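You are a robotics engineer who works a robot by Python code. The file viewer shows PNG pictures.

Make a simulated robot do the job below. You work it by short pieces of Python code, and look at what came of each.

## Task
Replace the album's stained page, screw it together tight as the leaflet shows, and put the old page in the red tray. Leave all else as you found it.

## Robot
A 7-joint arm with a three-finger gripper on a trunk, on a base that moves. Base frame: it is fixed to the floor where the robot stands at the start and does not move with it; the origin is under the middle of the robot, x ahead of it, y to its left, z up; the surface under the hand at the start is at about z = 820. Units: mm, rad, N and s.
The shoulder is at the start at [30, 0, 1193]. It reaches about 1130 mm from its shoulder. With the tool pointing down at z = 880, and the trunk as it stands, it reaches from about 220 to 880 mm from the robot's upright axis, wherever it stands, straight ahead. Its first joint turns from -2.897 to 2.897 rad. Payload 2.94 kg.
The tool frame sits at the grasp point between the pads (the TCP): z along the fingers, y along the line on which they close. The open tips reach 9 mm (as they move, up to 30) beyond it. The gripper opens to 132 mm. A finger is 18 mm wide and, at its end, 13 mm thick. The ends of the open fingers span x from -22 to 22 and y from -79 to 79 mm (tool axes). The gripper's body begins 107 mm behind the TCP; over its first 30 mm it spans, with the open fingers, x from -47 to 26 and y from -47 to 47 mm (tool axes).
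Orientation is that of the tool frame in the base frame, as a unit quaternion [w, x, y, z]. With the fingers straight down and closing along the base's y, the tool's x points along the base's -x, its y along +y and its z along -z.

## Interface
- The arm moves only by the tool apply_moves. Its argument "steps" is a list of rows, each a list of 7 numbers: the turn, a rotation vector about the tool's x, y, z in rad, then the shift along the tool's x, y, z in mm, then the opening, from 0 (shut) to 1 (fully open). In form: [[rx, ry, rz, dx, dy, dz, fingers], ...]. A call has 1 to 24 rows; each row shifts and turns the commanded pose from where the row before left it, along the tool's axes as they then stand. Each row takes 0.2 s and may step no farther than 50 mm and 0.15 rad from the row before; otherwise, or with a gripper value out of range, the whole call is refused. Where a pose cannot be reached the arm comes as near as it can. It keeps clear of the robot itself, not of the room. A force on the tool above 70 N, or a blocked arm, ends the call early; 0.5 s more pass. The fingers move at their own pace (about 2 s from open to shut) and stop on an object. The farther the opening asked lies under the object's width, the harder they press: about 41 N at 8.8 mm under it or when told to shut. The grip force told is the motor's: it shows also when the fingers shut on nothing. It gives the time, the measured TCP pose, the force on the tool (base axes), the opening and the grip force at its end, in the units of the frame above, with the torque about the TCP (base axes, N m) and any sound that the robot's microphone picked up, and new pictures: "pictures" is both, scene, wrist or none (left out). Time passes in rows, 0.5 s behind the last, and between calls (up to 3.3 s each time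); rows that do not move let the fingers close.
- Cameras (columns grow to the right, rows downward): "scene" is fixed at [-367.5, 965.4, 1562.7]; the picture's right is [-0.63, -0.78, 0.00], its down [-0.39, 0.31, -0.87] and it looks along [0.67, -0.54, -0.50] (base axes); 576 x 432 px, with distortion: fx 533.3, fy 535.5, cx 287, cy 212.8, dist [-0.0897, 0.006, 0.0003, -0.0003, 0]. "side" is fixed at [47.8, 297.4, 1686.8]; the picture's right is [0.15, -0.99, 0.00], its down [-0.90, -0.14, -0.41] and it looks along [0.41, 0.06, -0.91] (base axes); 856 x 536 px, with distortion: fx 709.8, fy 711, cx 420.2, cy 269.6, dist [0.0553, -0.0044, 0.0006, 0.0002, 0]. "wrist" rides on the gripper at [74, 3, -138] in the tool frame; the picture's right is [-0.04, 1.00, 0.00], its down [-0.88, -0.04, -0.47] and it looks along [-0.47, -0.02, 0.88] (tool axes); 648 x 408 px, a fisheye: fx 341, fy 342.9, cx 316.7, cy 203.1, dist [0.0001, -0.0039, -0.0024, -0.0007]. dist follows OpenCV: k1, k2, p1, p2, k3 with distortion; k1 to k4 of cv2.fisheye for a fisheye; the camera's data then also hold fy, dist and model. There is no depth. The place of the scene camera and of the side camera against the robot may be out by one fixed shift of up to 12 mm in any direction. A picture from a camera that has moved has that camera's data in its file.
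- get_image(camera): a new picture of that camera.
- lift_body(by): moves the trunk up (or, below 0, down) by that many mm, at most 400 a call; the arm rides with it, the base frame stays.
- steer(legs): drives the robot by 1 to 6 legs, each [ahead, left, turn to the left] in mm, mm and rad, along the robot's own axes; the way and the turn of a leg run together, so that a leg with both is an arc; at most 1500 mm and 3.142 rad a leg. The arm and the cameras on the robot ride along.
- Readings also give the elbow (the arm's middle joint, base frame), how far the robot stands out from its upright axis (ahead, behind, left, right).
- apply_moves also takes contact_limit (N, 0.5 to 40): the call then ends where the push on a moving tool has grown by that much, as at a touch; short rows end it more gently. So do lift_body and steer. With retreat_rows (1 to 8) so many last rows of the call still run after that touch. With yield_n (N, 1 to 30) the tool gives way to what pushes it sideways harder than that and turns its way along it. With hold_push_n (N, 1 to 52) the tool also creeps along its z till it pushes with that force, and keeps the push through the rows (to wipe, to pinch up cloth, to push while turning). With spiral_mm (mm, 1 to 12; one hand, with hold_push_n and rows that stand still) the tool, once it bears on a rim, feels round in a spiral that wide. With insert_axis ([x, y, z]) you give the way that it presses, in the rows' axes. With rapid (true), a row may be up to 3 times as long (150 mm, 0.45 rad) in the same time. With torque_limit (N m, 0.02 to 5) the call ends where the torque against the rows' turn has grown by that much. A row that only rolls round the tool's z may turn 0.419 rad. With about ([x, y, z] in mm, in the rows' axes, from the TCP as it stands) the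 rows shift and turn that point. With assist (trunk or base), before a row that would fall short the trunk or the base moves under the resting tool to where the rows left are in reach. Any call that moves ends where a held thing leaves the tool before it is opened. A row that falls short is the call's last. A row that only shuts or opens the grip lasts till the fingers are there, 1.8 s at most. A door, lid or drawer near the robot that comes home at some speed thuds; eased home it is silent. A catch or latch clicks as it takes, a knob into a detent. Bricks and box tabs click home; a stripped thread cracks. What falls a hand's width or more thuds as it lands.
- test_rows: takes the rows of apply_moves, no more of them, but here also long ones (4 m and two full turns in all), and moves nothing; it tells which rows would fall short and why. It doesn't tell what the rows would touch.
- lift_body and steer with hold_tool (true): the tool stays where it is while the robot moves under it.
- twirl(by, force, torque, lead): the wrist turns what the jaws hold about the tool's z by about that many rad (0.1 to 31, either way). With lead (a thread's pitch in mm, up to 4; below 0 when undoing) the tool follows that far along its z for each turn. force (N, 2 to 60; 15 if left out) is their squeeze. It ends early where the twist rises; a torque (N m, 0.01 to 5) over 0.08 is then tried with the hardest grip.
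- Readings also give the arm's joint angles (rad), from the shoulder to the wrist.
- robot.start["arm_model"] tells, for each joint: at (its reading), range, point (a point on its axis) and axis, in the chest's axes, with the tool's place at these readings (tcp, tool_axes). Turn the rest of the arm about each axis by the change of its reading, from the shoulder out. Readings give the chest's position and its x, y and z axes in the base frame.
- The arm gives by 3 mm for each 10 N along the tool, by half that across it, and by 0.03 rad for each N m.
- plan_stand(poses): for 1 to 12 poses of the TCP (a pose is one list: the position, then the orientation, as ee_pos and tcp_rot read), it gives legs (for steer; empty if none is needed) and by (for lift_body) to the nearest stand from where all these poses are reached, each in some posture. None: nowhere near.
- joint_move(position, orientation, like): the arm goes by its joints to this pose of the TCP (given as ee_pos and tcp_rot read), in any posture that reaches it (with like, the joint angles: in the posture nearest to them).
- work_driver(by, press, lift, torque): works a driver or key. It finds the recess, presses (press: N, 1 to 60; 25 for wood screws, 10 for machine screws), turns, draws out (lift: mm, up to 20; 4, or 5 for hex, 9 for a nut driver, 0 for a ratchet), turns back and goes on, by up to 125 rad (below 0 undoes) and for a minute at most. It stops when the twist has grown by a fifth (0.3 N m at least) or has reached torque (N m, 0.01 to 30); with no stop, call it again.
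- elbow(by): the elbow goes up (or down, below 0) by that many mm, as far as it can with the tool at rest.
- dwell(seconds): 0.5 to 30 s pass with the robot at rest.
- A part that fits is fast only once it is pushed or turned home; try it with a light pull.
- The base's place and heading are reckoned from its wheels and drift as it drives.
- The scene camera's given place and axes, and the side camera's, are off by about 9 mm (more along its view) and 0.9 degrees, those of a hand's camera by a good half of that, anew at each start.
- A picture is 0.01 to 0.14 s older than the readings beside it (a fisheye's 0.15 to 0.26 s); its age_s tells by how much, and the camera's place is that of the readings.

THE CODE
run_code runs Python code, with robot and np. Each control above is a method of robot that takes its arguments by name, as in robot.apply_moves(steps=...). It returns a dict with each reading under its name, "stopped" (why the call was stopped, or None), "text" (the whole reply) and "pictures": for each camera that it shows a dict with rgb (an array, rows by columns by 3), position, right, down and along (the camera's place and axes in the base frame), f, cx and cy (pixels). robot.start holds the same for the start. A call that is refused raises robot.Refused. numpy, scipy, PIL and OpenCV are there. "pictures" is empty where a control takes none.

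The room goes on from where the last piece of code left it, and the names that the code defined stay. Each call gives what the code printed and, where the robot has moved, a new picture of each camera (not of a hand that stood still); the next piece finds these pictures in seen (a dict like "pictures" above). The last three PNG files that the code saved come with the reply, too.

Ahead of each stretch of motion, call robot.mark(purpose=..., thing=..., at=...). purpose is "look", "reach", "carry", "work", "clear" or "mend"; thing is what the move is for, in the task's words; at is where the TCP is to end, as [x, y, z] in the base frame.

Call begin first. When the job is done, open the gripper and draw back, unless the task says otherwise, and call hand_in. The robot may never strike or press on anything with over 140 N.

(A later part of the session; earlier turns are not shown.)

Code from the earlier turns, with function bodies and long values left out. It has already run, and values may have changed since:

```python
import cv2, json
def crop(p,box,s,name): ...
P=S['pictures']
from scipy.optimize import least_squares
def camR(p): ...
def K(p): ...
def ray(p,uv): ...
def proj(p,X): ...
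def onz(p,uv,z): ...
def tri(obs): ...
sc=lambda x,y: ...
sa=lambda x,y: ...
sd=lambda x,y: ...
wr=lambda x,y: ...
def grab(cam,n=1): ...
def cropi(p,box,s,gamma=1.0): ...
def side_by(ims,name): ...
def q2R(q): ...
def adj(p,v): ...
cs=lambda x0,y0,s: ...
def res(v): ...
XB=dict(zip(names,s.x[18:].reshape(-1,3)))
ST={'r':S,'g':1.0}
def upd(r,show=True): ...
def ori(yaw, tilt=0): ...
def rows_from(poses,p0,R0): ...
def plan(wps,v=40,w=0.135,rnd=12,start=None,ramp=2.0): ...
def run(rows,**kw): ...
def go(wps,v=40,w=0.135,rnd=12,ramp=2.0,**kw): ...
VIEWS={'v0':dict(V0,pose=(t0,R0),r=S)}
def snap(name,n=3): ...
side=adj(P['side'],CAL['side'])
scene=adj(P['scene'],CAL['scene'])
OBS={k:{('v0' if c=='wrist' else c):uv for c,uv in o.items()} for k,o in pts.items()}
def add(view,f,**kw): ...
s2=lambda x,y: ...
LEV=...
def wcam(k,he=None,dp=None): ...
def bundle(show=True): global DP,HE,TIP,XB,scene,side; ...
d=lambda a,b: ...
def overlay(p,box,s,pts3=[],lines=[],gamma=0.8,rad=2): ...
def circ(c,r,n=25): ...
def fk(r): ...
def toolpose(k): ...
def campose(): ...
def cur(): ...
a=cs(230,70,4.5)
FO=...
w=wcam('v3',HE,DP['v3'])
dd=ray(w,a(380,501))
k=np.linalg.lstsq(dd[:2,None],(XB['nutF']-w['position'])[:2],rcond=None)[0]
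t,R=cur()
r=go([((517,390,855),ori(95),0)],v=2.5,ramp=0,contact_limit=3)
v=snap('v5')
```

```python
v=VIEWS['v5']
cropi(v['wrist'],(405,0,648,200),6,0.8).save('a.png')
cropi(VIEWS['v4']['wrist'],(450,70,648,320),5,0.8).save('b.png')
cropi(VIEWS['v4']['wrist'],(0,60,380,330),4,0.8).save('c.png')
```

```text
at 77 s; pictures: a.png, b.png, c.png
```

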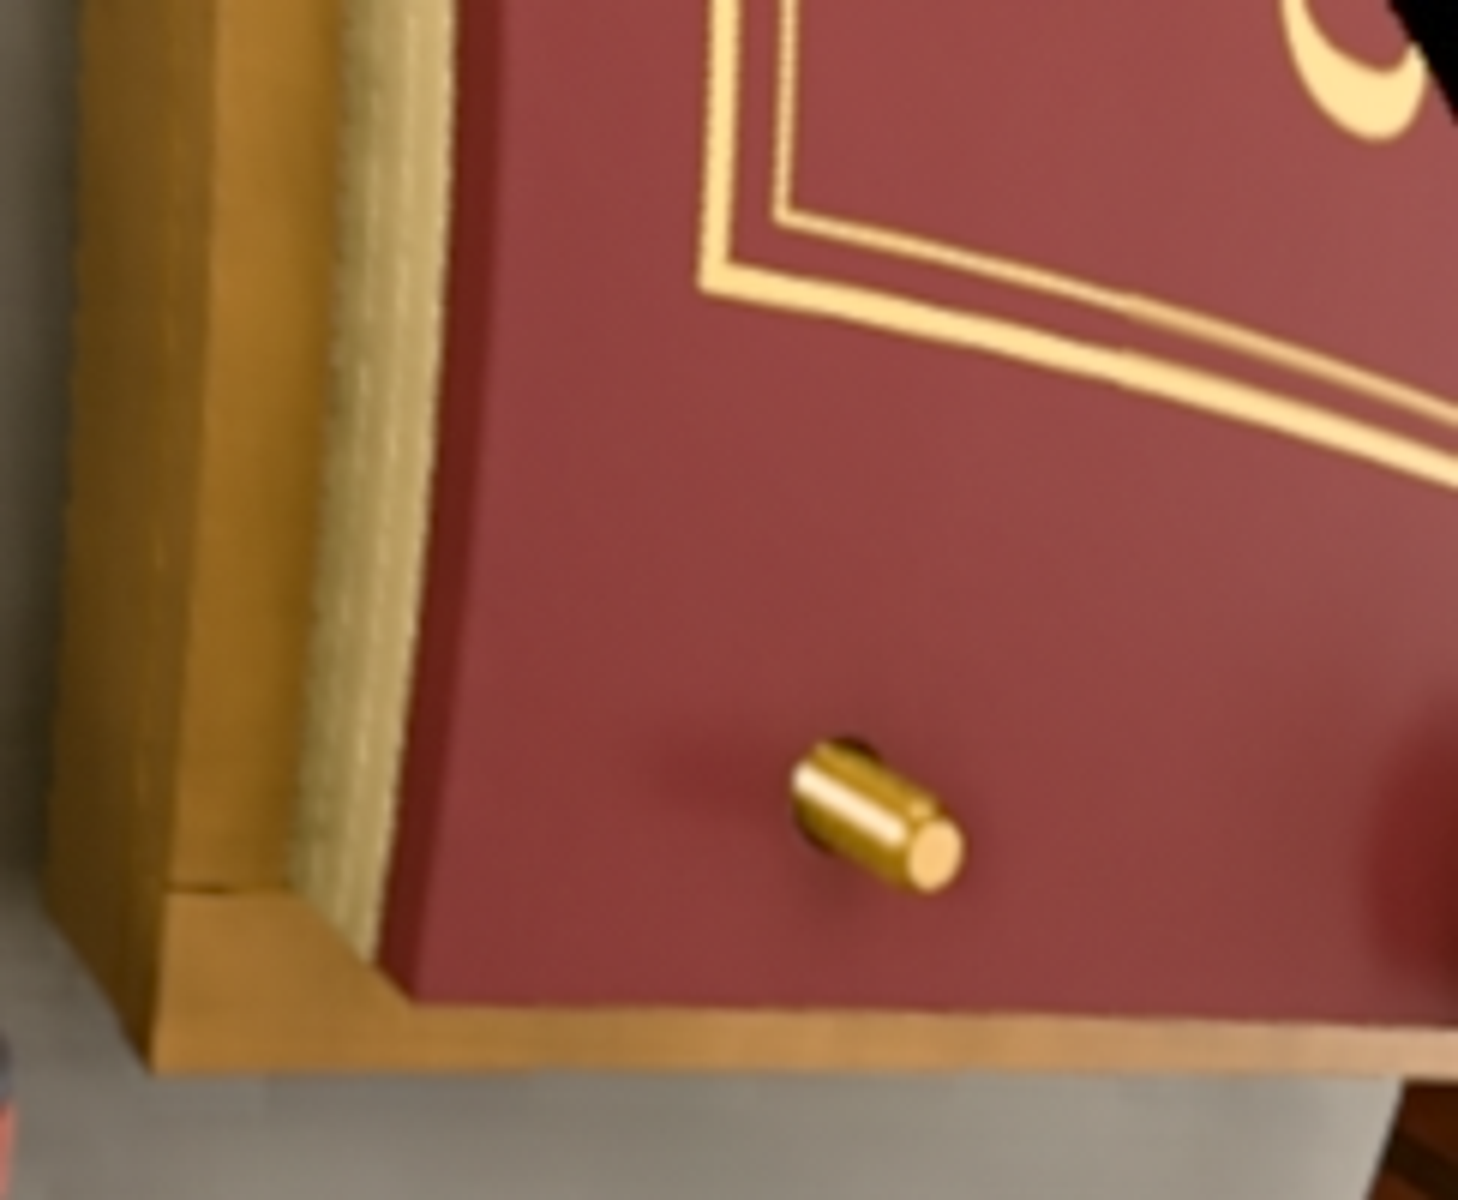

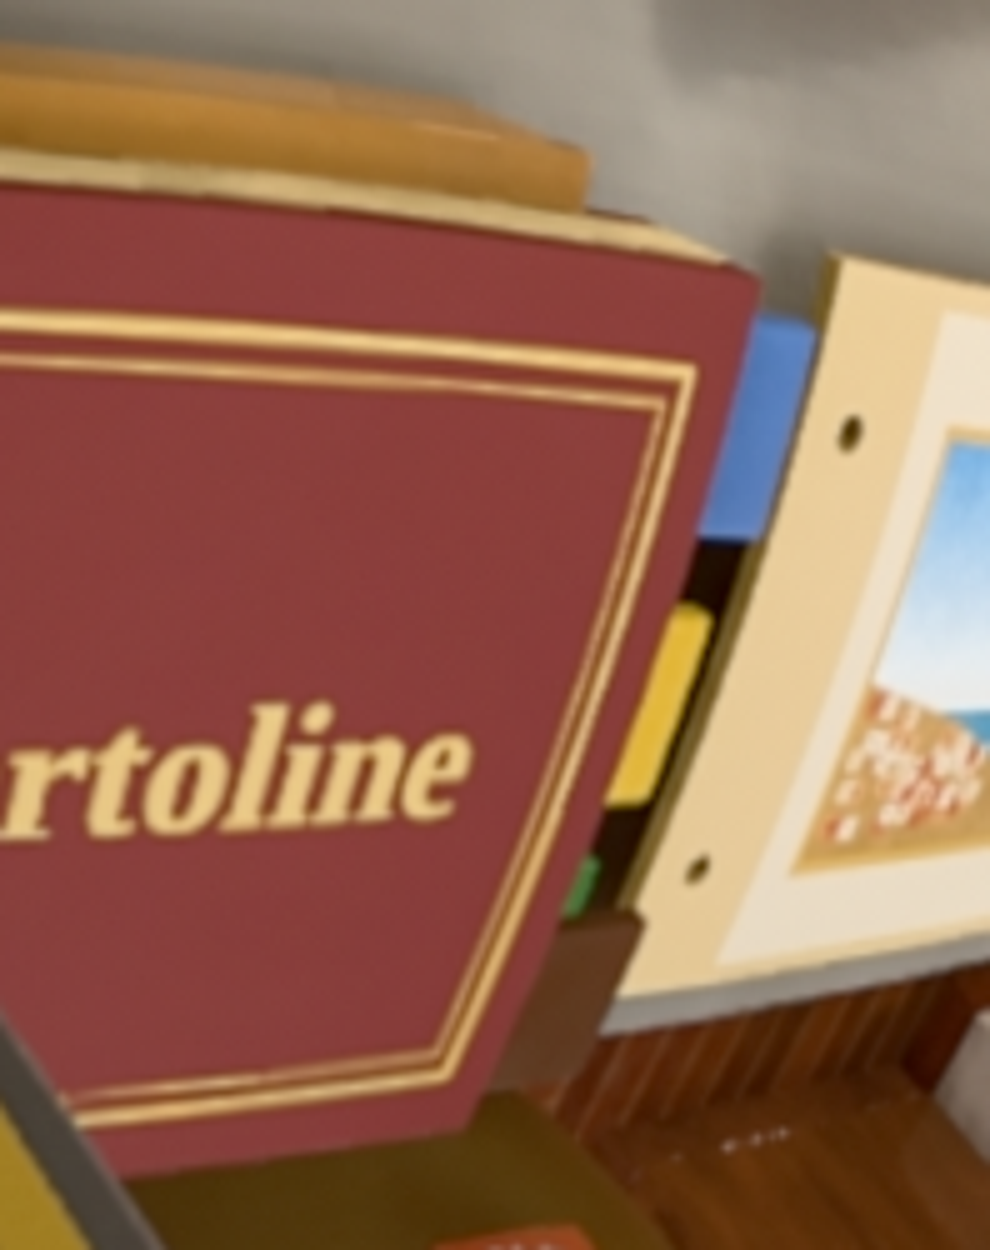

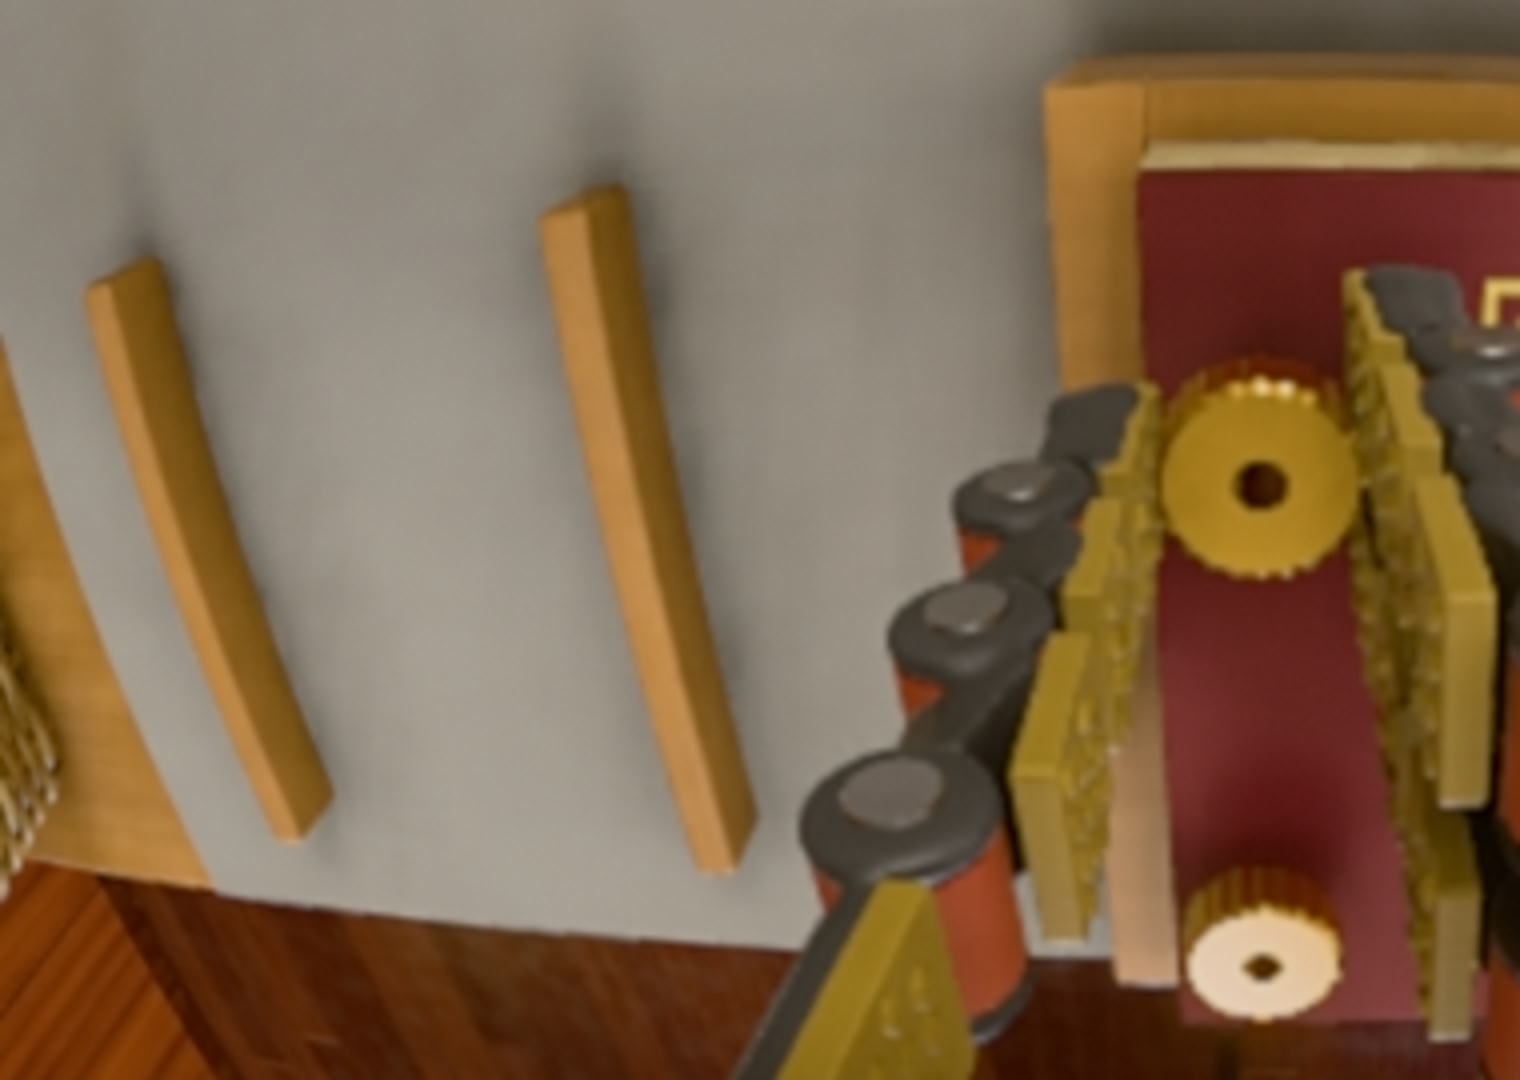

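```python
def shift(pa,pb,box):
    g=lambda p:np.asarray(p['rgb'],np.float32).mean(2)
    A=g(pa)[box[1]:box[3],box[0]:box[2]]; M=np.array([[1,0,box[0]],[0,1,box[1]]],np.float32)
    cc,M=cv2.findTransformECC(A,g(pb),M,cv2.MOTION_TRANSLATION,(3,100,1e-5),None,1); return M[:,2]-box[:2],round(cc,3)
for nm,box in dict(text=(475,275,572,305),nutN=(420,302,447,329),goldNL=(450,322,475,340),goldFR=(570,243,592,265),blk=(400,350,416,368),rail=(335,232,362,250),new=(635,265,700,300)).items():
    print(nm,[shift(VIEWS['v0']['side'],VIEWS[k]['side'],box) for k in('v2','v3','v4','v5')])
```

```text
text [(array([0., 0.]), 1.0), (array([-0.44, -0.28]), 0.991), (array([-0.56, -0.62]), 0.99), (array([-0.56, -0.64]), 0.991)]
nutN [(array([0.18, 0.33]), 0.9), (array([-0.33,  0.37]), 0.808), (array([-0.59, -0.3 ]), 0.783), (array([-0.64, -0.58]), 0.978)]
goldNL [(array([0.01, 0.01]), 1.0), (array([-0.43, -0.22]), 0.975), (array([-0.67, -0.71]), 0.97), (array([-0.64, -0.72]), 0.969)]
goldFR [(array([-0.01, -0.  ]), 0.999), (array([-0.51, -0.27]), 0.963), (array([-0.59, -0.57]), 0.967), (array([-0.59, -0.58]), 0.966)]
blk [(array([0.08, 0.3 ]), 0.911), (array([0.15, 0.22]), 0.928), (array([0.01, 0.08]), 0.981), (array([-0.01,  0.17]), 0.984)]
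rail [(array([0.05, 0.02]), 0.994), (array([0.  , 0.29]), 0.994), (array([-0.1 ,  0.27]), 0.995), (array([-0.11, -0.1 ]), 0.989)]
new [(array([-0.01, -0.03]), 0.999), (array([-0.02, -0.02]), 0.999), (array([-0.04, -0.01]), 0.999), (array([-0.02, -0.03]), 0.999)]
at 77 s; pictures: none, as the robot has not moved
```

```python
ALB=['nutF','nutN','covFL','covNL','covFR','covNR','goldFL','goldFR','goldNL','goldNR','blueF','blueN','yelF','yelN','brnF','brnN','postF']
def wshift(dpx): return onz(side,np.array([500,290.])+dpx,880)-onz(side,[500,290.],880)
ASH={'v3':wshift([-.45,-.25]),'v4':wshift([-.6,-.64]),'v5':wshift([-.6,-.64])}; print(ASH)
a=cs(405,0,6); b=cs(450,70,5); c=cs(0,60,4); e=cs(150,70,4.5)
add('v5',a,goldFL=(697,291),covFL=(413,1001),blkFL=(151,1075),blkFLb=(44,915))
add('v4',b,covFR=(762,283),goldFR=(698,366),goldNR=(453,1079),covNR=(470,1127),holeF=(850,434),holeN=(698,869),newFL=(842,259),brnF=(646,922),blueN=(752,540))
add('v4',c,nutN=(1263,967),covNL=(1181,1023),blkNL=(1117,983),r1Fo=(539,222),r2Fo=(84,292),r1No=(698,872),r2No=(277,841),r1Fb=(623,183),r2Fb=(158,257),r1Nb=(757,818))
add('v4',e,blkFL=(500,55),covFL=(606,157),goldFL=(997,268))
add('v3',cs(230,70,4.5),r1Fo=(251,999),r2Fo=(291,1366),r1Fb=(255,897),r2Fb=(292,1287))
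add('v5',wr,r1No=(1417,675),r1Nb=(1396,618),r2No=(1283,900))
for k in('rail1F','rail2F'): OBS.pop(k)
LEV=[g for g in LEV if 'rail1F' not in g and 'blkFLb' not in g]+[['r1Fo','r2Fo','r1No','r2No'],['blkFLb','blkNLb','r1Fb','r2Fb','r1Nb']]
OBS['blkNLb'].pop('v1')
DIST=[]
def bundle(show=True):
    global HE,XB,side,scene,DP,TIP
    names=[k for k in OBS if len(OBS[k])>1]; wv=sorted({c for o in OBS.values() for c in o}-{'scene','side'}|{f[0] for f in FO}); fv=sorted({f[0] for f in FO})
    def unpack(v):
        C={'scene':adj(P['scene'],v[:6]),'side':adj(P['side'],v[6:12])}; he=v[12:18]; i=18; dp={}
        for k in wv: dp[k]=v[i:i+6]; C[k]=wcam(k,he,dp[k]); i+=6
        tip={k:v[i+2*j:i+2*j+2] for j,k in enumerate(fv)}; i+=2*len(fv)
        return C,he,dp,tip,v[i],dict(zip(names,v[i+1:].reshape(-1,3)))
    n0=18+6*len(wv)+2*len(fv)+1
    C=unpack(np.zeros(n0+3*len(names)))[0]
    X0=np.array([XB[k] if k in XB else tri([(C[c],uv) for c,uv in OBS[k].items()])[0] for k in names])
    byc={c:[k for k in names if c in OBS[k]] for c in C}
    def res(v,pr=False):
        C,he,dp,tip,ins,X=unpack(v); r=[]
        for c,ks in byc.items():
            if not ks: continue
            e=np.atleast_2d(proj(C[c],[X[k]+(ASH.get(c,0) if k in ALB else 0) for k in ks]))-np.array([OBS[k][c] for k in ks])
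            r+=list((e/.4).ravel())
            if pr: print(c,'rms %.2f'%np.sqrt((e**2).mean()),[(k,x.round(1)) for k,x in zip(ks,e) if abs(x).max()>.8])
        for k,x,sg,o in FO:
            gap=VIEWS[k]['r']['finger_gap']; cx=0 if sg<0 else 13*np.sign(x)
            Xf=np.array([x-np.sign(x-cx)*ins,sg*(gap/2+tip[k][1]),(9 if gap>120 else 29.7)+tip[k][0]]); t,R=C[k]['tool']
            for c,uv in o.items():
                e=proj(C[k if c=='wrist' else c],t+R@Xf)-uv; r+=list(e/(1 if c=='wrist' else .6))
                if pr and abs(e).max()>1.5: print('finger',k,x,sg,c,e)
        r+=list(v[:3]/12)+list(v[3:6]/.016)+list(v[6:9]/12)+list(v[9:12]/.016)+list(he[:3]/6)+list(he[3:]/.008)
        for k in wv: r+=list(dp[k][:3]/.8)+list(dp[k][3:]/.002)
        for k in fv: r+=[tip[k][0]/(1.0),tip[k][1]/1.0]
        r.append(ins/1)
        for g in LEV:
            z=np.array([X[k][2] for k in g if k in X]); r+=list((z-z.mean())/0.2)
        for a_,b_,L in DIST: r.append((np.linalg.norm(X[a_]-X[b_])-L)/.3)
        return np.array(r)
    s=least_squares(res,np.r_[np.zeros(n0),X0.ravel()],loss='soft_l1',f_scale=1.5,x_scale='jac',max_nfev=60)
    C,HE,DP,TIP,ins,XB=unpack(s.x); side,scene=C['side'],C['scene']; res(s.x,True)
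    print('cost',s.cost,'HE',HE[:3],np.degrees(HE[3:]),'scene',s.x[:3],np.degrees(s.x[3:6]),'side',s.x[6:9],np.degrees(s.x[9:12]),'tip',TIP,'ins',ins)
    for k in DP: print(k,DP[k][:3],DP[k][3:]*1000)
    if show: print('; '.join('%s %s'%(k,XB[k].round(1)) for k in XB))
bundle()
d=lambda a,b:round(np.linalg.norm(XB[a]-XB[b]),1)
print(d('nutF','nutN'),d('holeF','holeN'),d('covFL','covFR'),d('covFL','covNL'),d('newFL','newFR'),d('newFL','newNL'),d('ntabF','ntabN'),d('blueF','blueN'),d('blueN','yelF'),d('yelF','yelN'),d('brnF','brnN'))
```

```text
{'v3': array([0.25, 0.59, 0.  ]), 'v4': array([0.74, 0.83, 0.  ]), 'v5': array([0.74, 0.83, 0.  ])}
scene rms 0.31 [('blkNLb', array([-0.2,  0.9]))]
side rms 0.27 [('goldNR', array([0.8, 0.1]))]
v0 rms 0.31 [('covFL', array([-0.8,  0.2]))]
v1 rms 0.26 []
v2 rms 0.42 [('covNL', array([-1.5,  0.9]))]
v3 rms 0.42 [('covNL', array([-1.3,  0.5]))]
v4 rms 0.29 [('blueN', array([ 1. , -0.1]))]
v5 rms 0.41 [('blkFLb', array([ 1.4, -0. ]))]
finger v0 -9 -1 wrist [-0.18  3.65]
finger v1 -22 1 wrist [-0.39  2.51]
cost 107.63799318719418 HE [-6.52  1.04 11.78] [-0.26 -0.34  0.14] scene [-3.75 17.85 16.72] [ 0.27 -0.54  0.29] side [ 0.75  8.31 -3.47] [0.18 0.11 0.05] tip {'v0': array([-0.45,  0.58]), 'v1': array([-0.35,  0.29]), 'v2': array([0.28, 0.06]), 'v3': array([ 0.38, -0.01])} ins 0.3850082251171565
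v0 [0.46 0.46 0.49] [ 0.77 -0.54 -0.88]
v1 [-0.61  0.25 -0.21] [ 1.1  -0.06 -1.09]
v2 [-0.48 -0.11  1.44] [-1.06  1.91  1.09]
v3 [ 0.19 -0.28 -0.69] [0.5  0.05 1.09]
v4 [ 0.77 -0.4  -0.6 ] [-1.61 -1.76 -0.84]
v5 [-0.27 -0.   -0.08] [0.41 0.08 0.29]
nutF [431.7 345.2 897.4]; nutN [342.2 338.8 897.4]; covFL [459.9 362.2 882.2]; covNL [311.7 351.4 882. ]; covFR [475.  153.8 882.2]; covNR [327.3 142.5 882.4]; goldFL [450.1 317.  882.7]; goldFR [461.7 163.  882.5]; newFL [479.6 101.5 853.6]; newFR [ 494.1 -107.   853.6]; newNR [ 346.  -117.6  853.6]; newNL [330.3  91.6 853.7]; holeF [450.6  84.2 853.7]; holeN [361.2  77.7 853.7]; blueF [469.2 129.2 874.9]; ntabF [ 438.2 -135.2  853.7]; ntabN [ 404.5 -137.   853.7]; goldNL [327.5 307.7 882.5]; blkFL [469.  377.9 862. ]; blkNL [301.1 365.4 862. ]; blkNLb [300.8 365.  829.9]; goldNR [338.8 153.6 882.5]; blueN [435.6 127.1 874.9]; yelF [419.7 125.9 871.2]; yelN [385.6 123.3 871.3]; brnF [369.2 122.8 882.2]; brnN [337.1 120.3 882.3]; blkFLb [467.7 377.7 829.8]; nutF3 [432.  345.4 900.8]; r1Fo [446.8 464.6 850.4]; r2Fo [438.3 581.9 850.4]; r1No [310.9 454.7 850.4]; r2No [302.1 572.8 850.4]; r1Fb [447.8 458.3 829.9]; r2Fb [438.6 577.8 829.9]; r1Nb [309.6 447.7 829.9]
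89.7 89.7 208.9 148.6 208.9 149.7 33.8 33.7 16.3 34.2 32.2
at 77 s; pictures: none, as the robot has not moved
```

```python
NUT1=toolpose('v5')
robot.mark(purpose='clear',thing='far nut on the mat',at=[517,390,930])
run([[0,0,0,0,0,0,40/132]])
robot.mark(purpose='reach',thing='near nut of the album',at=[342.9,339.6,915.8])
t,R=cur()
r=go([(t+[0,0,25],None,None),((505,386,950),ori(85),None),((342.9,339.6,950),ori(5),None),((342.9,339.6,915.8),ori(5),None)],v=35,rnd=8,ramp=3)
v=snap('v6'); w=wcam('v6'); t,R=w['tool']; print(t,R[:,2])
overlay(w,(150,70,490,330),4,[t+R[:,2]*(t[2]-897.4)],[circ(XB['nutN']+ASH['v5'],12.5)]).save('a.png')
```

```text
t 78.1 pos [519.5, 388.5, 862.7] yaw 95.27 z [   -1.3    -1.5 -1000. ] F [0.5, -0.3, -0.5] T [0.0, 0.01, -0.02] gap 39.6 gf 0.0 stop None
t 82.0 pos [341.5, 339.6, 915.9] yaw 4.82 z [    1.8     4.1 -1000. ] F [0.1, 0.2, -0.1] T [0.02, 0.0, 0.01] gap 39.6 gf 0.0 stop None
[341.97 341.2  916.02] [ 0.    0.01 -1.  ]
at 82 s; pictures: scene, wrist, side, a.png
```

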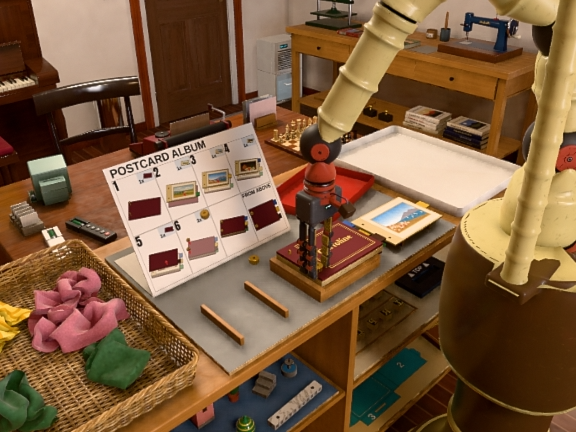

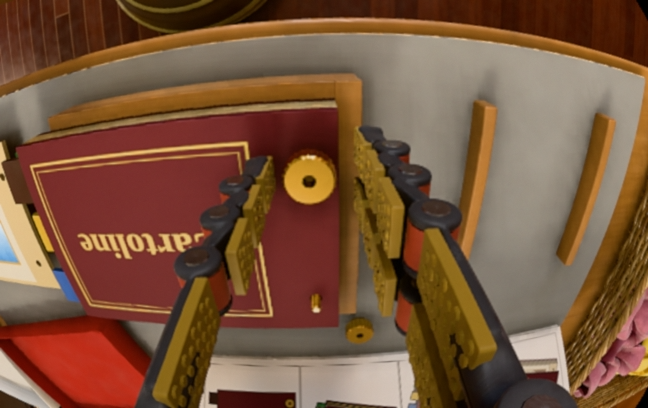

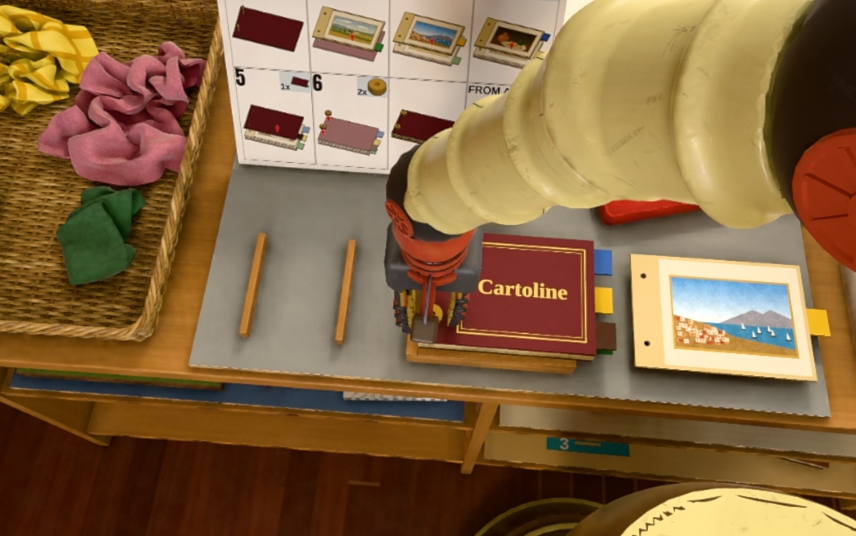

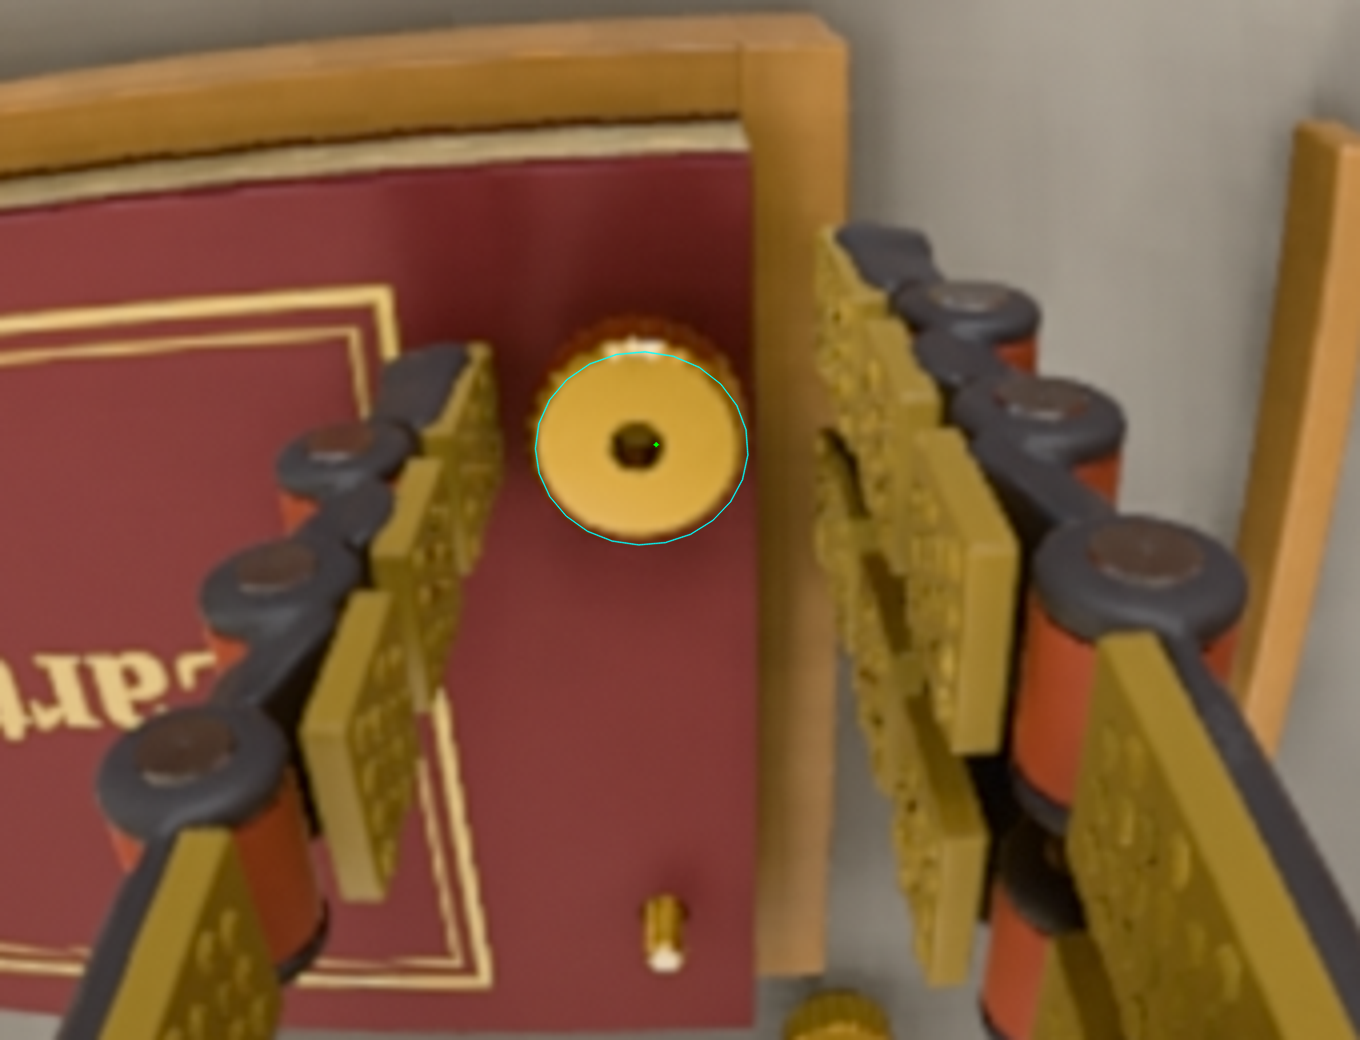

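```python
N=onz(w,cs(150,70,4)(636,446),897.4); print(N)
robot.mark(purpose='work',thing='near nut: unscrew it',at=[N[0],N[1],915.5])
run(rows_from([(np.array([N[0],N[1]-0.2,915.5]),ori(5),32/132)],t,R))
r=upd(robot.twirl(by=-31,force=20,torque=1.0,lead=-1.5)); print(r['text'])
v=snap('v7'); cropi(v['wrist'],(150,70,490,280),4.5,0.8).save('a.png'); print(toolpose('v7'))
```

```text
[342.33 339.   897.4 ]
t 82.7 pos [344.0, 337.6, 914.4] yaw 4.82 z [   -3.8    -4.2 -1000. ] F [-0.5, -0.5, 0.9] T [-0.02, 0.02, -0.01] gap 31.5 gf 0.0 stop None
t 141.2 pos [341.2, 338.6, 924.7] yaw -164.83 z [  -3.6   11.6 -999.9] F [-0.7, -0.5, -1.5] T [0.03, 0.03, 0.01] gap 24.1 gf 41.5 stop it has come off its thread and is still held
time: 141.2
ee_pos: [341.2, 338.6, 924.7]
tcp_rot: [-0.006, 0.991, 0.132, -0.001]
force: [-0.7, -0.5, -1.5]
wrist_torque: [0.03, 0.03, 0.01]
finger_gap: 24.1
grasp_force: 41.5
joint angles: [-0.819, 0.127, 0.684, 1.833, 0.024, 0.487, -2.609]
elbow: [179.5, 159.5, 1541.7]
trunk travel left (down, up): [-257.0, 283.0]
robot x, y, heading: [0.3, -3.0, -0.002]
stands out: [437.0, 270.0, 401.0, 270.0]
chest position: [3.0, 3.6, 1191.9]
chest axes: [[1.0, 0.0, -0.0029], [0.0, 1.0, -0.0035], [0.0029, 0.0035, 1.0]]
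fingers rolled: -25.307
strokes: 9
stopped: it has come off its thread and is still held
(array([342.12, 338.7 , 925.78]), array([[ 0.97,  0.26, -0.  ],
       [ 0.26, -0.97,  0.01],
       [-0.  , -0.01, -1.  ]]))
at 141 s; pictures: scene, wrist, side, a.png
```

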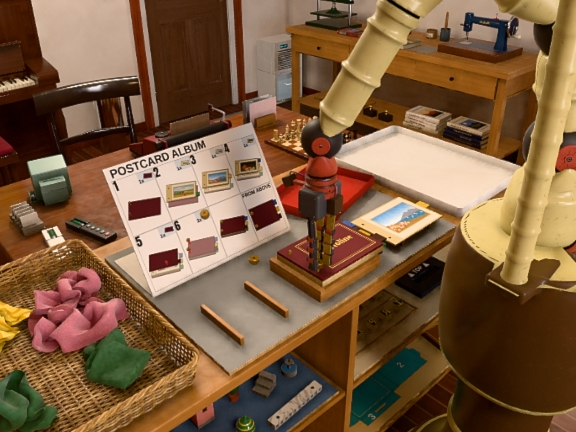

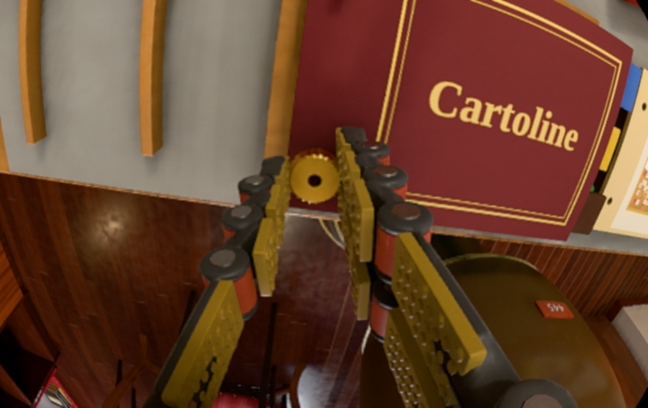

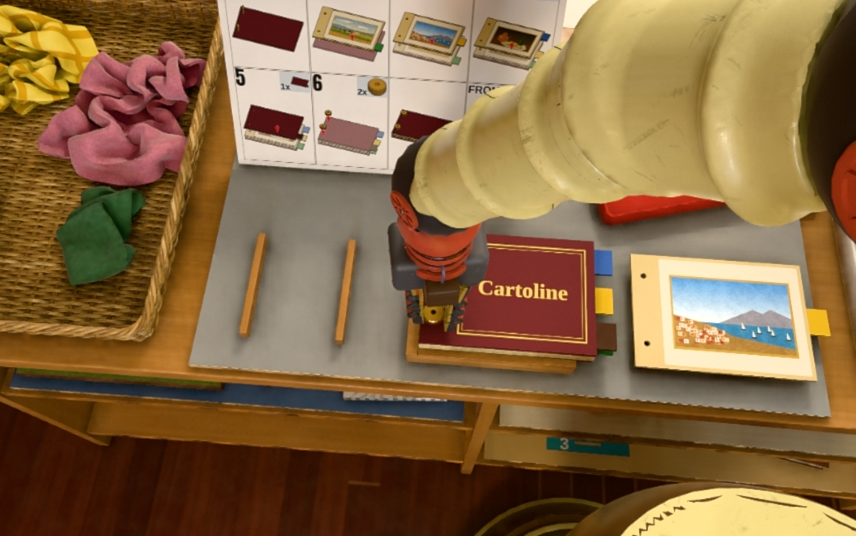

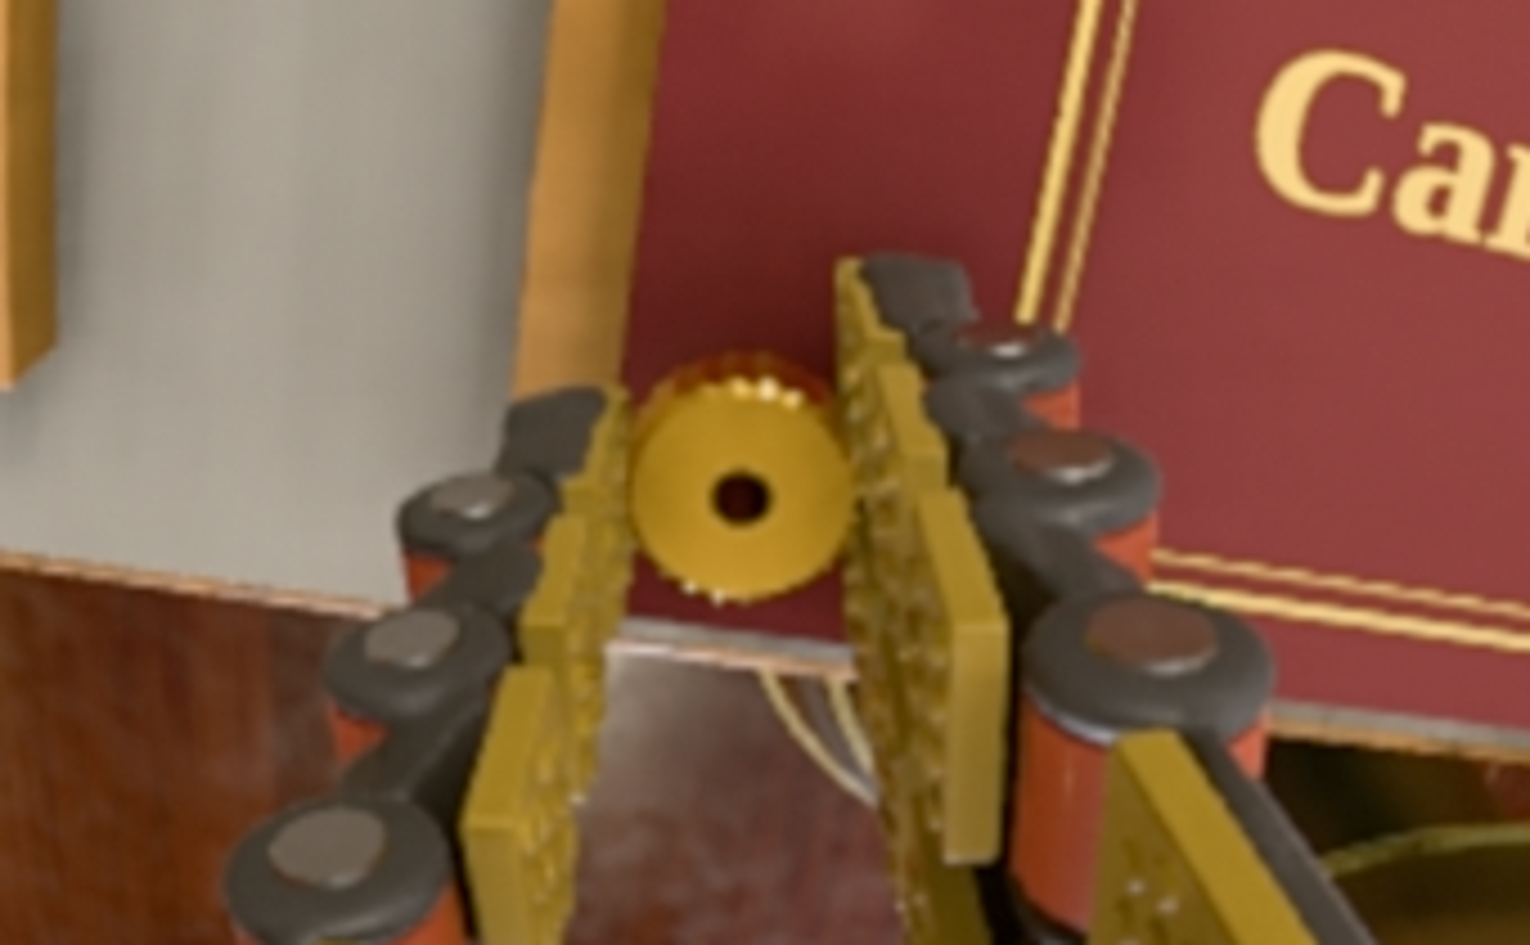

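```python
ST['g']=0.0
robot.mark(purpose='carry',thing='near nut: set it on the mat',at=[523,320,862.5])
t,R=cur()
r=go([(t+[0,0,24],None,0),((523,320,948),ori(115),0),((523,320,870),ori(95),0)],v=35,rnd=8)
r=go([((523,320,857),ori(95),0)],v=2.5,ramp=0,contact_limit=3); print(cur())
v=snap('v8'); NUT2=toolpose('v8'); cropi(v['wrist'],(380,0,648,330),4,0.8).save('a.png')
cropi(VIEWS['v7']['wrist'],(540,20,648,260),6,0.8).save('b.png')
cropi(VIEWS['v6']['wrist'],(0,100,130,330),6,0.8).save('c.png')
```

```text
t 144.8 pos [523.9, 320.1, 868.7] yaw 95.11 z [    4.2     1.6 -1000. ] F [0.6, -0.3, -0.9] T [0.0, -0.02, 0.0] gap 24.1 gf 41.8 stop None
t 146.2 pos [523.4, 319.9, 863.2] yaw 95.27 z [    4.2     1.6 -1000. ] F [-0.3, 0.3, -0.2] T [0.05, 0.05, 0.0] gap 24.1 gf 40.6 stop stopped in row 4: the force on the tool changed by as much as was asked; the commanded pose now lies on the row's line, as far along as the tool got
(array([523.04, 320.68, 863.45]), array([[ 0.09, -1.  ,  0.  ],
       [-1.  , -0.09,  0.  ],
       [-0.  , -0.  , -1.  ]]))
at 146 s; pictures: scene, wrist, side, a.png, b.png, c.png
```

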